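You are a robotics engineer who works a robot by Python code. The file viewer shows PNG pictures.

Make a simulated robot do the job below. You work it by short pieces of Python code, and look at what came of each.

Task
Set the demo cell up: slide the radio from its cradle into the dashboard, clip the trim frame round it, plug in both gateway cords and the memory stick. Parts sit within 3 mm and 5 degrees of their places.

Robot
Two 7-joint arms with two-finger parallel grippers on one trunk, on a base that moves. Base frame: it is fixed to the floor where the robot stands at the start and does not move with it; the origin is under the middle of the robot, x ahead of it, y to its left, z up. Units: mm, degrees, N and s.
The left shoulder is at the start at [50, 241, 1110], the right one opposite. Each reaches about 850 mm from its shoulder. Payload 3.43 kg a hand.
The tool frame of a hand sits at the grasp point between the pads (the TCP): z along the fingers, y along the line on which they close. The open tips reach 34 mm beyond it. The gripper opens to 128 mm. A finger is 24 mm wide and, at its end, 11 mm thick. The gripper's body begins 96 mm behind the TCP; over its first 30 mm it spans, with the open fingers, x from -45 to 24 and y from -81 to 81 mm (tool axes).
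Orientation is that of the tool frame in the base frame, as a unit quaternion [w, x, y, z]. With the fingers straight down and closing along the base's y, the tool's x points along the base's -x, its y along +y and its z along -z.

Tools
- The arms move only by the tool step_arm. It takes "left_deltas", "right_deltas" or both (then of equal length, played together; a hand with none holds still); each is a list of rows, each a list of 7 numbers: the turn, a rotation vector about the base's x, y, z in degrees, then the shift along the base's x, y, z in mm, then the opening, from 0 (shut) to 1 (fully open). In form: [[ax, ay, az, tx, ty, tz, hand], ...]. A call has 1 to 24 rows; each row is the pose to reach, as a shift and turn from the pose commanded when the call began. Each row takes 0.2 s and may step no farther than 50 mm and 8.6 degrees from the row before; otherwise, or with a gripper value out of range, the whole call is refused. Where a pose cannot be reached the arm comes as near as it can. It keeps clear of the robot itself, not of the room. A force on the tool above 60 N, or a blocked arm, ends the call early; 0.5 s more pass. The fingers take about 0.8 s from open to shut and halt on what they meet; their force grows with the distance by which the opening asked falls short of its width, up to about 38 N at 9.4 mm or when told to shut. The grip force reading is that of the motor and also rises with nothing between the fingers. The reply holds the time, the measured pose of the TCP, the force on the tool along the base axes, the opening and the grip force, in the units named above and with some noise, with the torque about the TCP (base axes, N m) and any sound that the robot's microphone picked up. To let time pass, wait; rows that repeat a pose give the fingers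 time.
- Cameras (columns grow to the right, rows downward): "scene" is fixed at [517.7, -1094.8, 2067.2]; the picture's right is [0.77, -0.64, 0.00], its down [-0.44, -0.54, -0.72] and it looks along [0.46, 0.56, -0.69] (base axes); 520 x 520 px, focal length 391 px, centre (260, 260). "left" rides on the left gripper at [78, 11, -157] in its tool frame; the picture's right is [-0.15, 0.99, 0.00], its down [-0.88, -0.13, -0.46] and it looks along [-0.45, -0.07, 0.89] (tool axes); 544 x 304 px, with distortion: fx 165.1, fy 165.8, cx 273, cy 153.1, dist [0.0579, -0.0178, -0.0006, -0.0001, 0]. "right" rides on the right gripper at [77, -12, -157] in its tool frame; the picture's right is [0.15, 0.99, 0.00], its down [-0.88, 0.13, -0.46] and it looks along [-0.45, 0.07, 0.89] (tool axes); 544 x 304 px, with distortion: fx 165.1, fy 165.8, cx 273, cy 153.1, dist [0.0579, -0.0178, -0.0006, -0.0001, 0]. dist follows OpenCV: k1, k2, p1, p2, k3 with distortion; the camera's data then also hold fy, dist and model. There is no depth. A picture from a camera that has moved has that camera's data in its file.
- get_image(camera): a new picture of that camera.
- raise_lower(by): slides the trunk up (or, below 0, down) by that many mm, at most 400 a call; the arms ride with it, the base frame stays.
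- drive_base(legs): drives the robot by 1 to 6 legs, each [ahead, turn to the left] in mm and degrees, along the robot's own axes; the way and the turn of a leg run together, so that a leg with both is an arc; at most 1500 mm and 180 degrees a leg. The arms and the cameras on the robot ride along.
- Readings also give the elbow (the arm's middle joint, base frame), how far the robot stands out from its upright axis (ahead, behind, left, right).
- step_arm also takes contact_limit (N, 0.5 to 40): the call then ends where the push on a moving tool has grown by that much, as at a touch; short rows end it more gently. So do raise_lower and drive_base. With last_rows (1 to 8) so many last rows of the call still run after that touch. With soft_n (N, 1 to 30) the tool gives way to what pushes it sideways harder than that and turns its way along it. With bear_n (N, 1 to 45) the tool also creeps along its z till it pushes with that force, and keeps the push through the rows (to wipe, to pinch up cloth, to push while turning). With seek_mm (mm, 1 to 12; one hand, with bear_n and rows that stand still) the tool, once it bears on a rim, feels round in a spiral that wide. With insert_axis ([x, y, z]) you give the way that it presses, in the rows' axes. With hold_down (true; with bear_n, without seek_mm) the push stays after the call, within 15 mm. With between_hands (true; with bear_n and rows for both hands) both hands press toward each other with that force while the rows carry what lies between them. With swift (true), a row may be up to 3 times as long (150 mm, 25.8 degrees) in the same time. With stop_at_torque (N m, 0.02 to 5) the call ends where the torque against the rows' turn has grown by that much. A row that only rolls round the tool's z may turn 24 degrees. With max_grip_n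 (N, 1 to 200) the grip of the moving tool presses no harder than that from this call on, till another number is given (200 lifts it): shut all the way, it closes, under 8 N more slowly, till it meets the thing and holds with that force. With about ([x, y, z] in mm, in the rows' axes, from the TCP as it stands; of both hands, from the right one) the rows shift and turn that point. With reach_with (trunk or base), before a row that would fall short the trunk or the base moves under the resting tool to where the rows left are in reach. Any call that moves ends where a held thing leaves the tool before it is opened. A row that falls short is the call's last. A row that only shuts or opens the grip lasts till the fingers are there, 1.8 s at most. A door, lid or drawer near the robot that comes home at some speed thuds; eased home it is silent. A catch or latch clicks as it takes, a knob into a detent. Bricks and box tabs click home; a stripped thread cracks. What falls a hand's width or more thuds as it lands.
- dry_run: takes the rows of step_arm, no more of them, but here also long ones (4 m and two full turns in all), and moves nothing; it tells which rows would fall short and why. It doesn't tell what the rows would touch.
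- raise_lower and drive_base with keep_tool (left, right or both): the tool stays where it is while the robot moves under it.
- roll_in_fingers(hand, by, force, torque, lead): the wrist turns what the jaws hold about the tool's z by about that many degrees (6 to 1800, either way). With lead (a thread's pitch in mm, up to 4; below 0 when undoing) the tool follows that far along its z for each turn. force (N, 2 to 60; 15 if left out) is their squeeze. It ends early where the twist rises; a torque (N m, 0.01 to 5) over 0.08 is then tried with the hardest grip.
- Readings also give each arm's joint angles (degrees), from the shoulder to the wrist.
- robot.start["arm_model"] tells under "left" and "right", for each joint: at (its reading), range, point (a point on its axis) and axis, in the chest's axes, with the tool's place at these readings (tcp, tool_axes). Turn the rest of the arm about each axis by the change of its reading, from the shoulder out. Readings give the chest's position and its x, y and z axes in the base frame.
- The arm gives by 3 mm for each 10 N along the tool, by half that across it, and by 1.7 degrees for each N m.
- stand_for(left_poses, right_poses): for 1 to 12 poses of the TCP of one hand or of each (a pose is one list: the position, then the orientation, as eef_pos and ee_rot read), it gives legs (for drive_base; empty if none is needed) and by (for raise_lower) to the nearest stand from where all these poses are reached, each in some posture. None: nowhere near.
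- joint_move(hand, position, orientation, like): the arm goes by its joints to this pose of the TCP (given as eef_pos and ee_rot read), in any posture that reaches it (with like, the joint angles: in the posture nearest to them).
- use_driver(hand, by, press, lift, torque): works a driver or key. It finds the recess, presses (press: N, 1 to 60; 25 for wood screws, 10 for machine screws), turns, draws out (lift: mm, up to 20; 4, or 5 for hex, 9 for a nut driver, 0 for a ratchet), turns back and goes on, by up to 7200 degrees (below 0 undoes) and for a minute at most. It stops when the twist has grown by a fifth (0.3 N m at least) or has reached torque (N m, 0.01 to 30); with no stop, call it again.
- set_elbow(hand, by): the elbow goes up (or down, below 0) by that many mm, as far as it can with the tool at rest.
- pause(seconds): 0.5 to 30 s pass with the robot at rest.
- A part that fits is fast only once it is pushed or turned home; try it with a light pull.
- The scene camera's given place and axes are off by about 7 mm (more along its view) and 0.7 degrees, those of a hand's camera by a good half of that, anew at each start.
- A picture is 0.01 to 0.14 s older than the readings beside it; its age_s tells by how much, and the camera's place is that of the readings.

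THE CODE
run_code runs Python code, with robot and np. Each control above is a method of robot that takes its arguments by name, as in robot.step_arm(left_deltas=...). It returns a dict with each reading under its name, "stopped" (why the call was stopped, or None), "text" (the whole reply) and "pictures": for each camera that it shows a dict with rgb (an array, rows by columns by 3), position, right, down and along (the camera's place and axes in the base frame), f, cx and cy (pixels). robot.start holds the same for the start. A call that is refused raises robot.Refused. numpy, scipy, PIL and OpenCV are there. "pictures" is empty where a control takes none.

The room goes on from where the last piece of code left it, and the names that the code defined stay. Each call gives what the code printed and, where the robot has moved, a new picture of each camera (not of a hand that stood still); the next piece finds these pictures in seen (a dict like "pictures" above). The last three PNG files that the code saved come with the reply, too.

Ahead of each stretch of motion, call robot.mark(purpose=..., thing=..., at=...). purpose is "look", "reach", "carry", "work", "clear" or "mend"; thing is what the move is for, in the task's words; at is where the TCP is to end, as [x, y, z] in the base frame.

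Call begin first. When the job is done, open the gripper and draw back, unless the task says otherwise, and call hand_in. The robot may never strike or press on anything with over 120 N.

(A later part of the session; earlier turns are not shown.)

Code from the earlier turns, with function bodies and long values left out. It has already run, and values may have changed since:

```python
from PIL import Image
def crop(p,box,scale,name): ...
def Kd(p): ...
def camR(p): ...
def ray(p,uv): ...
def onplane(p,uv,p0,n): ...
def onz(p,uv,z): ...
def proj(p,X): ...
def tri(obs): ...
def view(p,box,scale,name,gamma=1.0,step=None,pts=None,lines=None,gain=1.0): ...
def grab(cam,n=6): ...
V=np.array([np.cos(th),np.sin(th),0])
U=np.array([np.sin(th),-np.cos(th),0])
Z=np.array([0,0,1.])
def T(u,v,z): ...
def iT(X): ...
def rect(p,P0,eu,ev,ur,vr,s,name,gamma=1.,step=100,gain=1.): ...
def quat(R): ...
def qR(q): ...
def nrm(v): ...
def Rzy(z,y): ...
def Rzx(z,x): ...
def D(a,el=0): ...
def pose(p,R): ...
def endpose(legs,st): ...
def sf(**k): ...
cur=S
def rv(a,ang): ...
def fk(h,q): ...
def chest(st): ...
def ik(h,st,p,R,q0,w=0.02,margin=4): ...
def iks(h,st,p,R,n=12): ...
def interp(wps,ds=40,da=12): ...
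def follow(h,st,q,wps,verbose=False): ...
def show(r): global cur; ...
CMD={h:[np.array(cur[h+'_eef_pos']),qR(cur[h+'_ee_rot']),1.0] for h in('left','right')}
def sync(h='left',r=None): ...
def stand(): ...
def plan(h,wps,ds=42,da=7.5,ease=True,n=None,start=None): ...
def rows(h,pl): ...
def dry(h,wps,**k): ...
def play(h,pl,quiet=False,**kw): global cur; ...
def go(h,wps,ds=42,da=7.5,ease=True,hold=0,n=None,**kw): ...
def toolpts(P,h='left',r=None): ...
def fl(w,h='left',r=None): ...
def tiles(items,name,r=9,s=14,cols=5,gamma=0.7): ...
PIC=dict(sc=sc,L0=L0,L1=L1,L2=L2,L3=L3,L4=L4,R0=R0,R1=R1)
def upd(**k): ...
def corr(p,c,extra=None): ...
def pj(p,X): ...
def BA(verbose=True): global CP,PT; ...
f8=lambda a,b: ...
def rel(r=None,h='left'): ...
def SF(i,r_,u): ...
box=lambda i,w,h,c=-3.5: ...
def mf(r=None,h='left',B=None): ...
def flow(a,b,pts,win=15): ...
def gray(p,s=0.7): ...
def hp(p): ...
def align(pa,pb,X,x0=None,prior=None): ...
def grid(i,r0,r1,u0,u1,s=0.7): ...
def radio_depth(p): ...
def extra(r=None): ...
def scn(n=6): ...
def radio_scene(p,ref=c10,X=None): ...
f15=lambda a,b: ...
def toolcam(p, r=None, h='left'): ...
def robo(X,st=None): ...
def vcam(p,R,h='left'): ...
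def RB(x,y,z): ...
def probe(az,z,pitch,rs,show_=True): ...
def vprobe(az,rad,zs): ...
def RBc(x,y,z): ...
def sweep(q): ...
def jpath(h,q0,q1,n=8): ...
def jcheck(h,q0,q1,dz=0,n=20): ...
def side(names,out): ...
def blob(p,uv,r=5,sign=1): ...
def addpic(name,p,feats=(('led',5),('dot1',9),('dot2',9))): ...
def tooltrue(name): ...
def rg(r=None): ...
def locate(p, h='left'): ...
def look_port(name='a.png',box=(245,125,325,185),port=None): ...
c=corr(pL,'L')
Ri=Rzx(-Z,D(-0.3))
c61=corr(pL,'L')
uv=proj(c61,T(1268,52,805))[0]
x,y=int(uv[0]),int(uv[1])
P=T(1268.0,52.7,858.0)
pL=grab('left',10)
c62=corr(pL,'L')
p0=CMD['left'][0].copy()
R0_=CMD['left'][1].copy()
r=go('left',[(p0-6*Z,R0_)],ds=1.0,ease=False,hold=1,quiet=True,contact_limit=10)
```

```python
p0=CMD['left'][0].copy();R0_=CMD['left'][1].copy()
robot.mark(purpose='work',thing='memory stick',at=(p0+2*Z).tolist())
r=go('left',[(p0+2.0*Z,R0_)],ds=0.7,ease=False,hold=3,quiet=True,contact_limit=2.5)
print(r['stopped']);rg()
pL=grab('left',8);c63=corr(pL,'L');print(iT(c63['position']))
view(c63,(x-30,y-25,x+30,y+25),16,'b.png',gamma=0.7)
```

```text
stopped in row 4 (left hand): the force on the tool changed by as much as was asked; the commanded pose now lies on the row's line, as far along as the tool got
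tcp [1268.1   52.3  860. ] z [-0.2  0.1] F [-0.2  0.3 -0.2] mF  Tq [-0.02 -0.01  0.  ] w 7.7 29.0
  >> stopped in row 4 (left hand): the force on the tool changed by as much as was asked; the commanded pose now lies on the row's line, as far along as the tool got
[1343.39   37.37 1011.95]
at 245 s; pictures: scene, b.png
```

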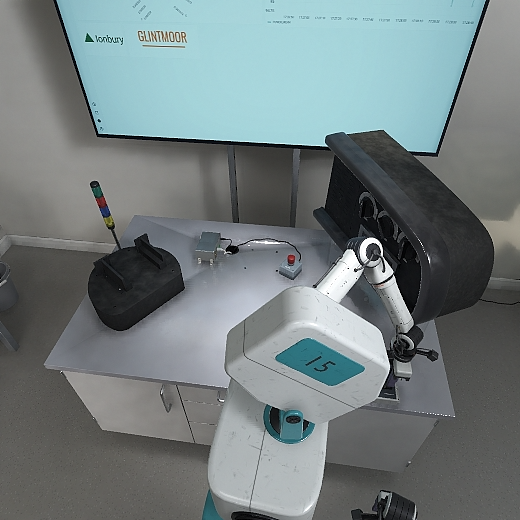

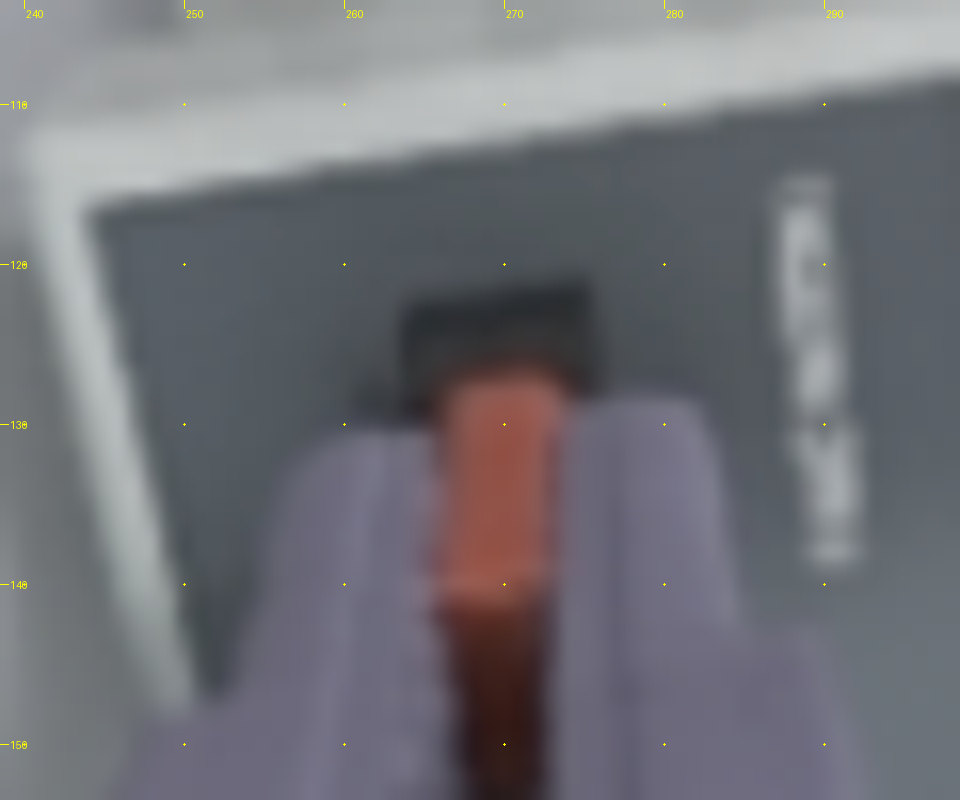

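```python
p0=CMD['left'][0].copy();R0_=CMD['left'][1].copy()
Pe=T(1175,-60,965)
robot.mark(purpose='clear',thing='memory stick',at=Pe.tolist())
print(dry('left',[(T(1244,50,888),R0_),(T(1205,10,918),R0_),(Pe,R0_)]))
r=play('left',[(p0,R0_,0.3)],quiet=True)
rg()
if r['left_width']>28:
    r=go('left',[(T(1244,50,888),R0_,0.3),(T(1205,10,918),R0_,0.4),(Pe,R0_,0.7)],ds=22,hold=0,quiet=True)
    print(r['stopped']);rg()
pL=grab('left',8);c64=corr(pL,'L');print(iT(c64['position']))
view(c64,(0,0,544,304),2,'a.png',gamma=0.8)
uv=proj(c64,T(1268,52,820))[0];x,y=int(uv[0]),int(uv[1])
view(c64,(x-35,y-25,x+45,y+45),12,'b.png',gamma=0.8)
```

```text
6 rows; every row is in reach
None
tcp [1268.3   52.3  860.1] z [-0.2  0.1] F [-0.6  0.3  0.5] mF [-0.3  0.3  0.2] Tq [ 0.04 -0.03 -0.02] w 39.0 0.0
None
tcp [1175.5  -61.5  966.6] z [0.2 0.3] F [ 0.6  0.9 -0.8] mF  Tq [ 0.02 -0.01  0.  ] w 89.9 0.1
[1250.46  -76.65 1117.52]
at 248 s; pictures: scene, left, a.png, b.png
```

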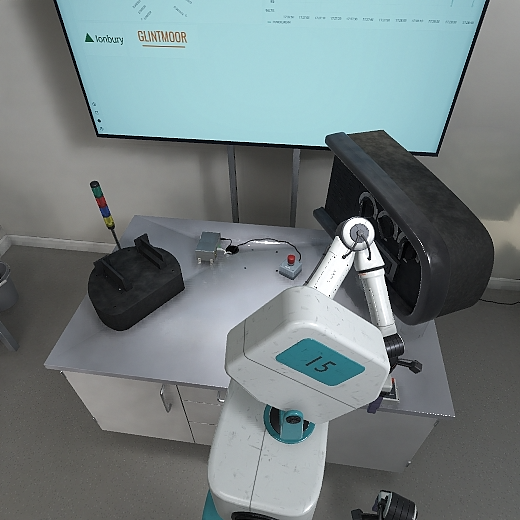

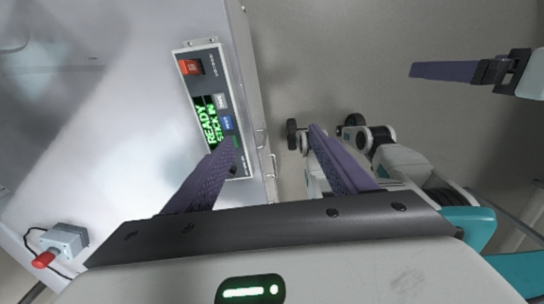

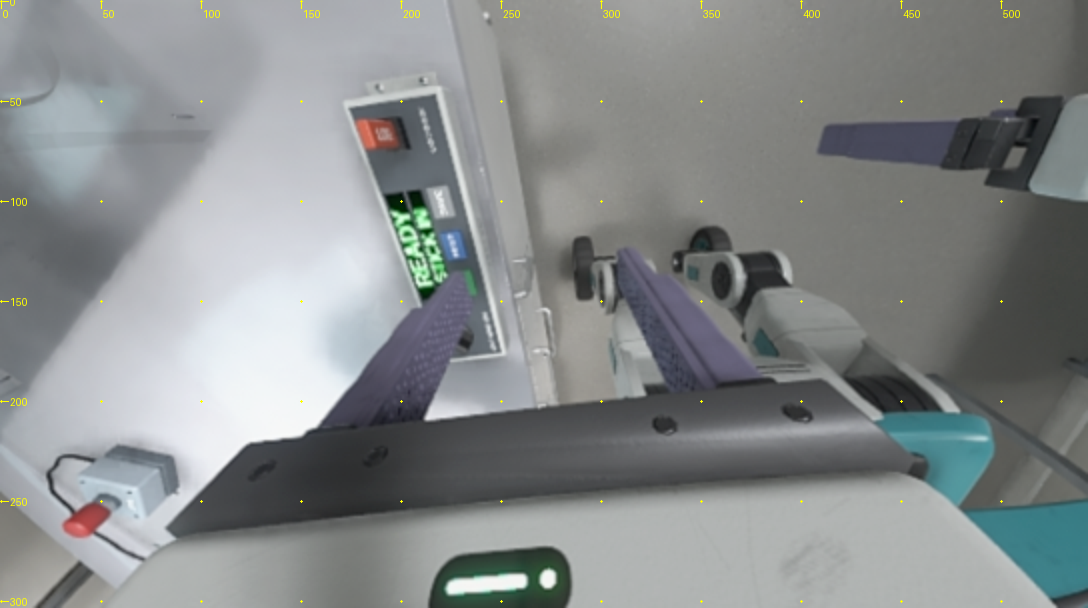

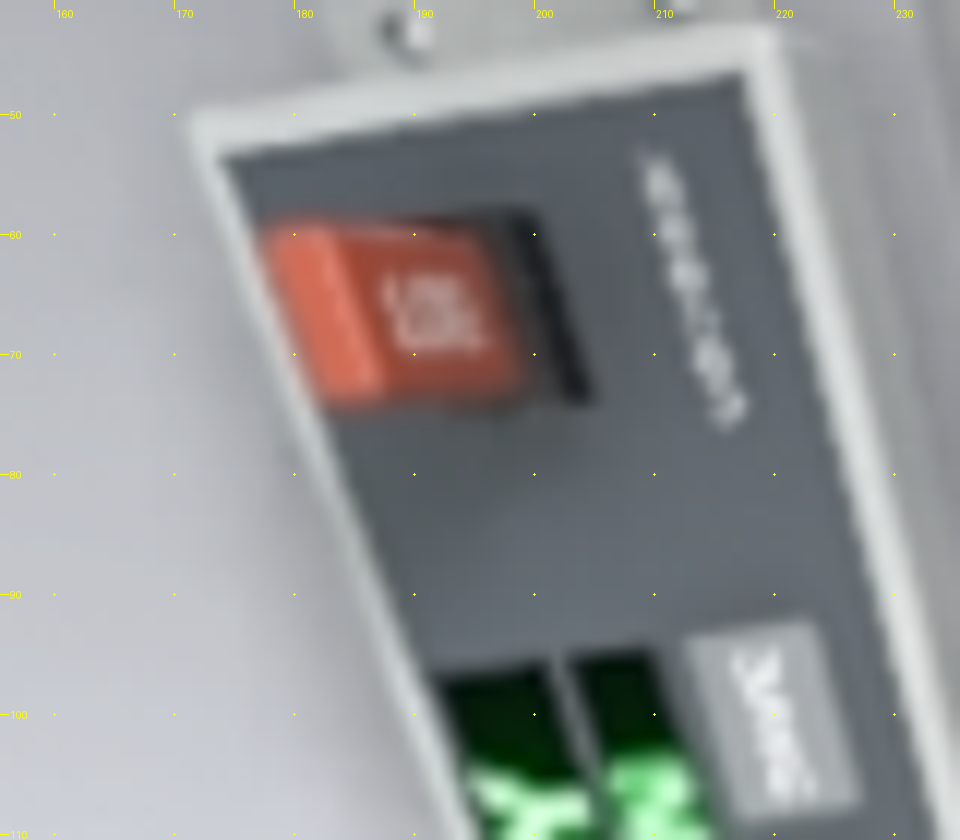

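```python
rect(c64,T(0,0,797),U,V,(1040,1310),(0,100),4,'a1.png',gamma=0.8,step=50)
rect(c,T(0,0,797),U,V,(1040,1310),(0,100),4,'a2.png',gamma=0.8,step=50)
rect(CP['R1'],T(0,0,797),U,V,(1040,1310),(0,100),4,'a3.png',gamma=0.8,step=50)
Image.fromarray(np.vstack([np.array(Image.open(f)) for f in('a1.png','a2.png','a3.png')])).save('a.png')
ps=scn()
view(ps,(180,215,320,295),8,'b.png',gamma=0.8)
view(ps,(0,0,520,520),1.6,'c1.png',gamma=0.6);view(PIC['sc'],(0,0,520,520),1.6,'c2.png',gamma=0.6)
Image.fromarray(np.hstack([np.array(Image.open(f)) for f in('c1.png','c2.png')])).save('c.png')
for f in('a.png','b.png','c.png'): Image.open(f).copy().save(f)
```

```text
at 248 s; pictures: a.png, b.png, c.png
```

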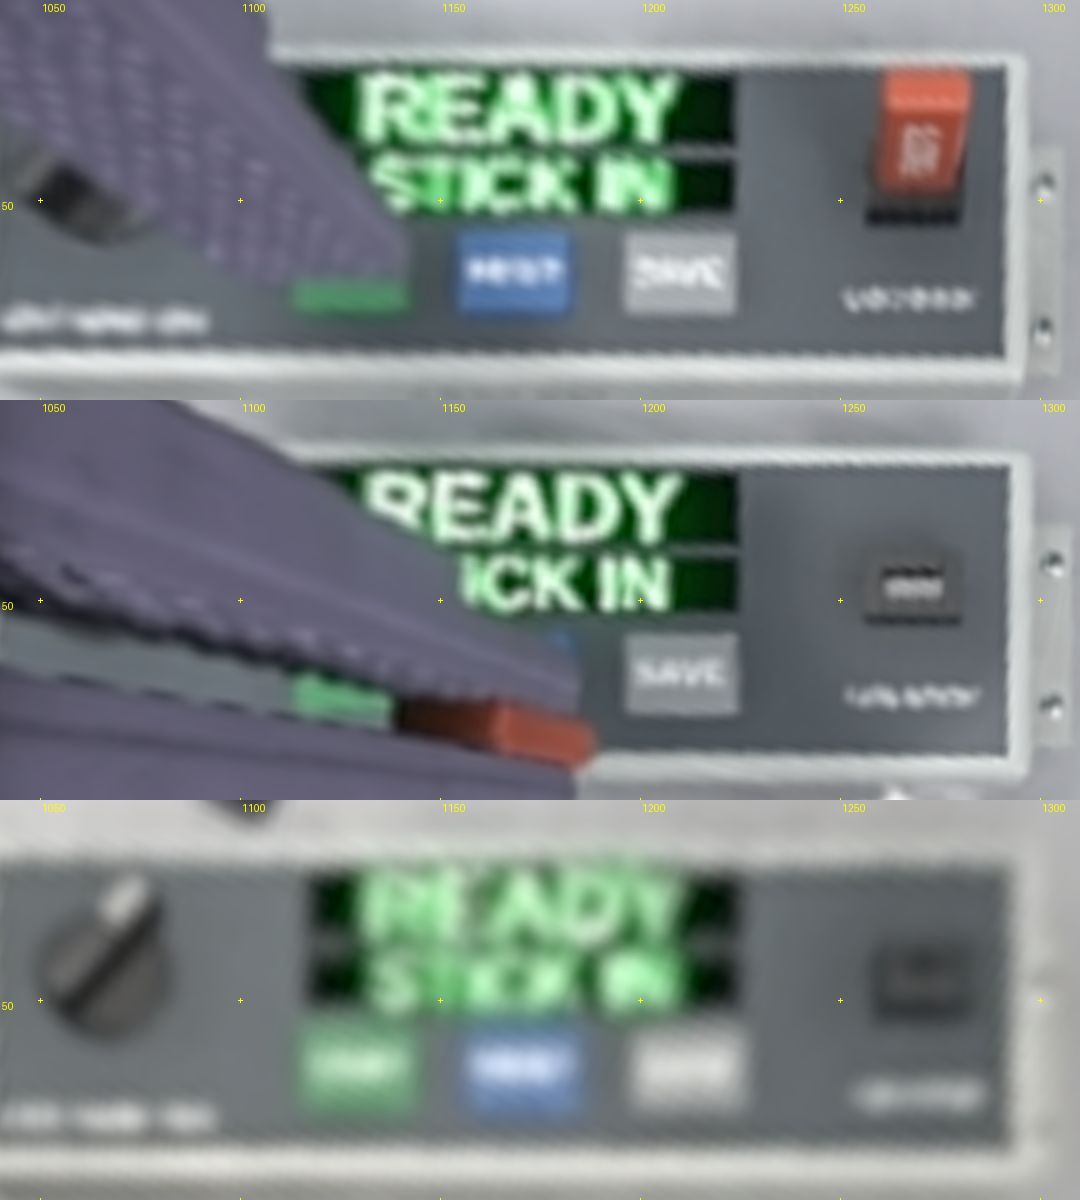

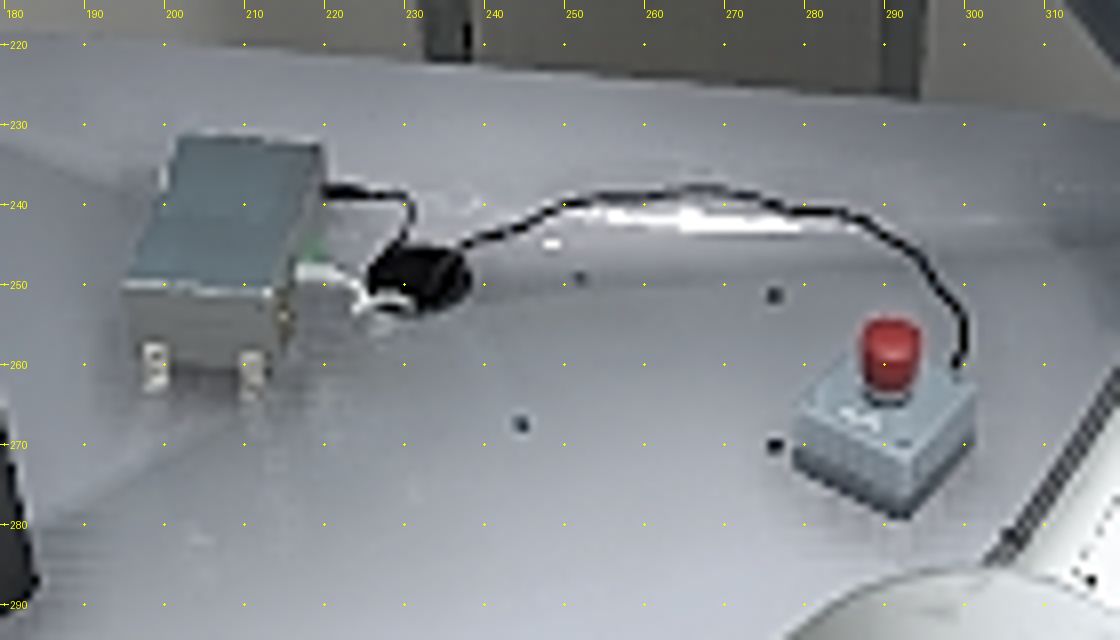

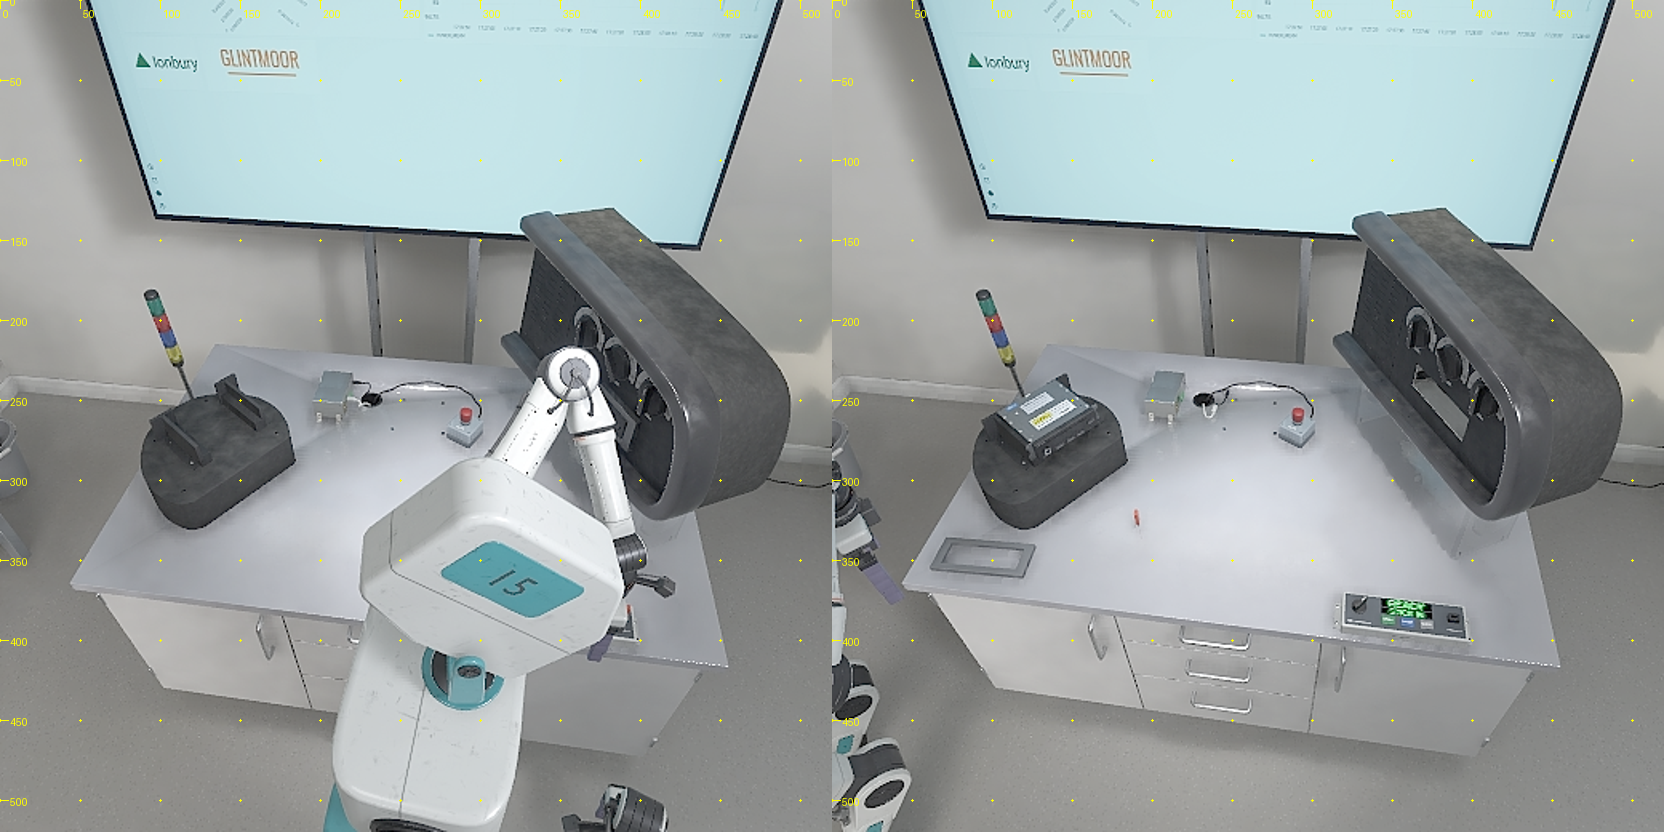

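```python
view(ps,(345,205,435,305),10,'a.png',gamma=0.5)
pR=grab('right',6);view(pR,(0,0,544,304),2,'b.png',gamma=0.7)
print(cur['left_width'],cur['right_width'],cur['left_contact_force'],cur['right_contact_force'])
```

```text
89.9 128.0 [1.1, 0.2, -0.8] [0.5, 0.1, 0.5]
at 248 s; pictures: a.png, b.png
```

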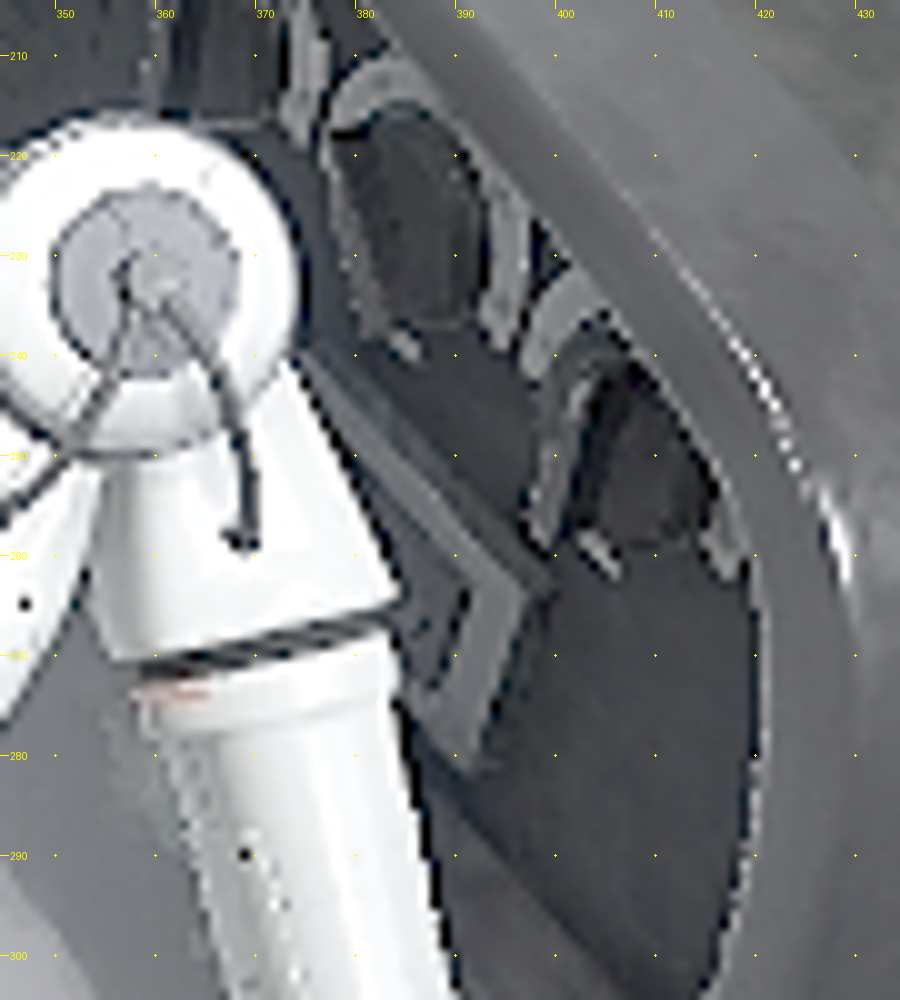

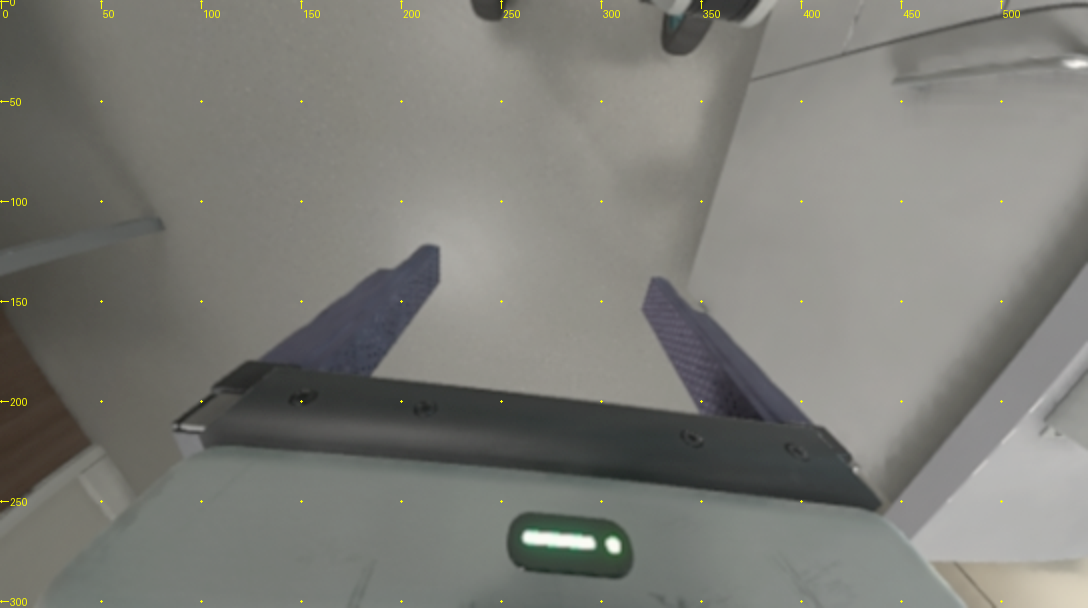

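Request:
hand_in()

```text
Handed in.
```

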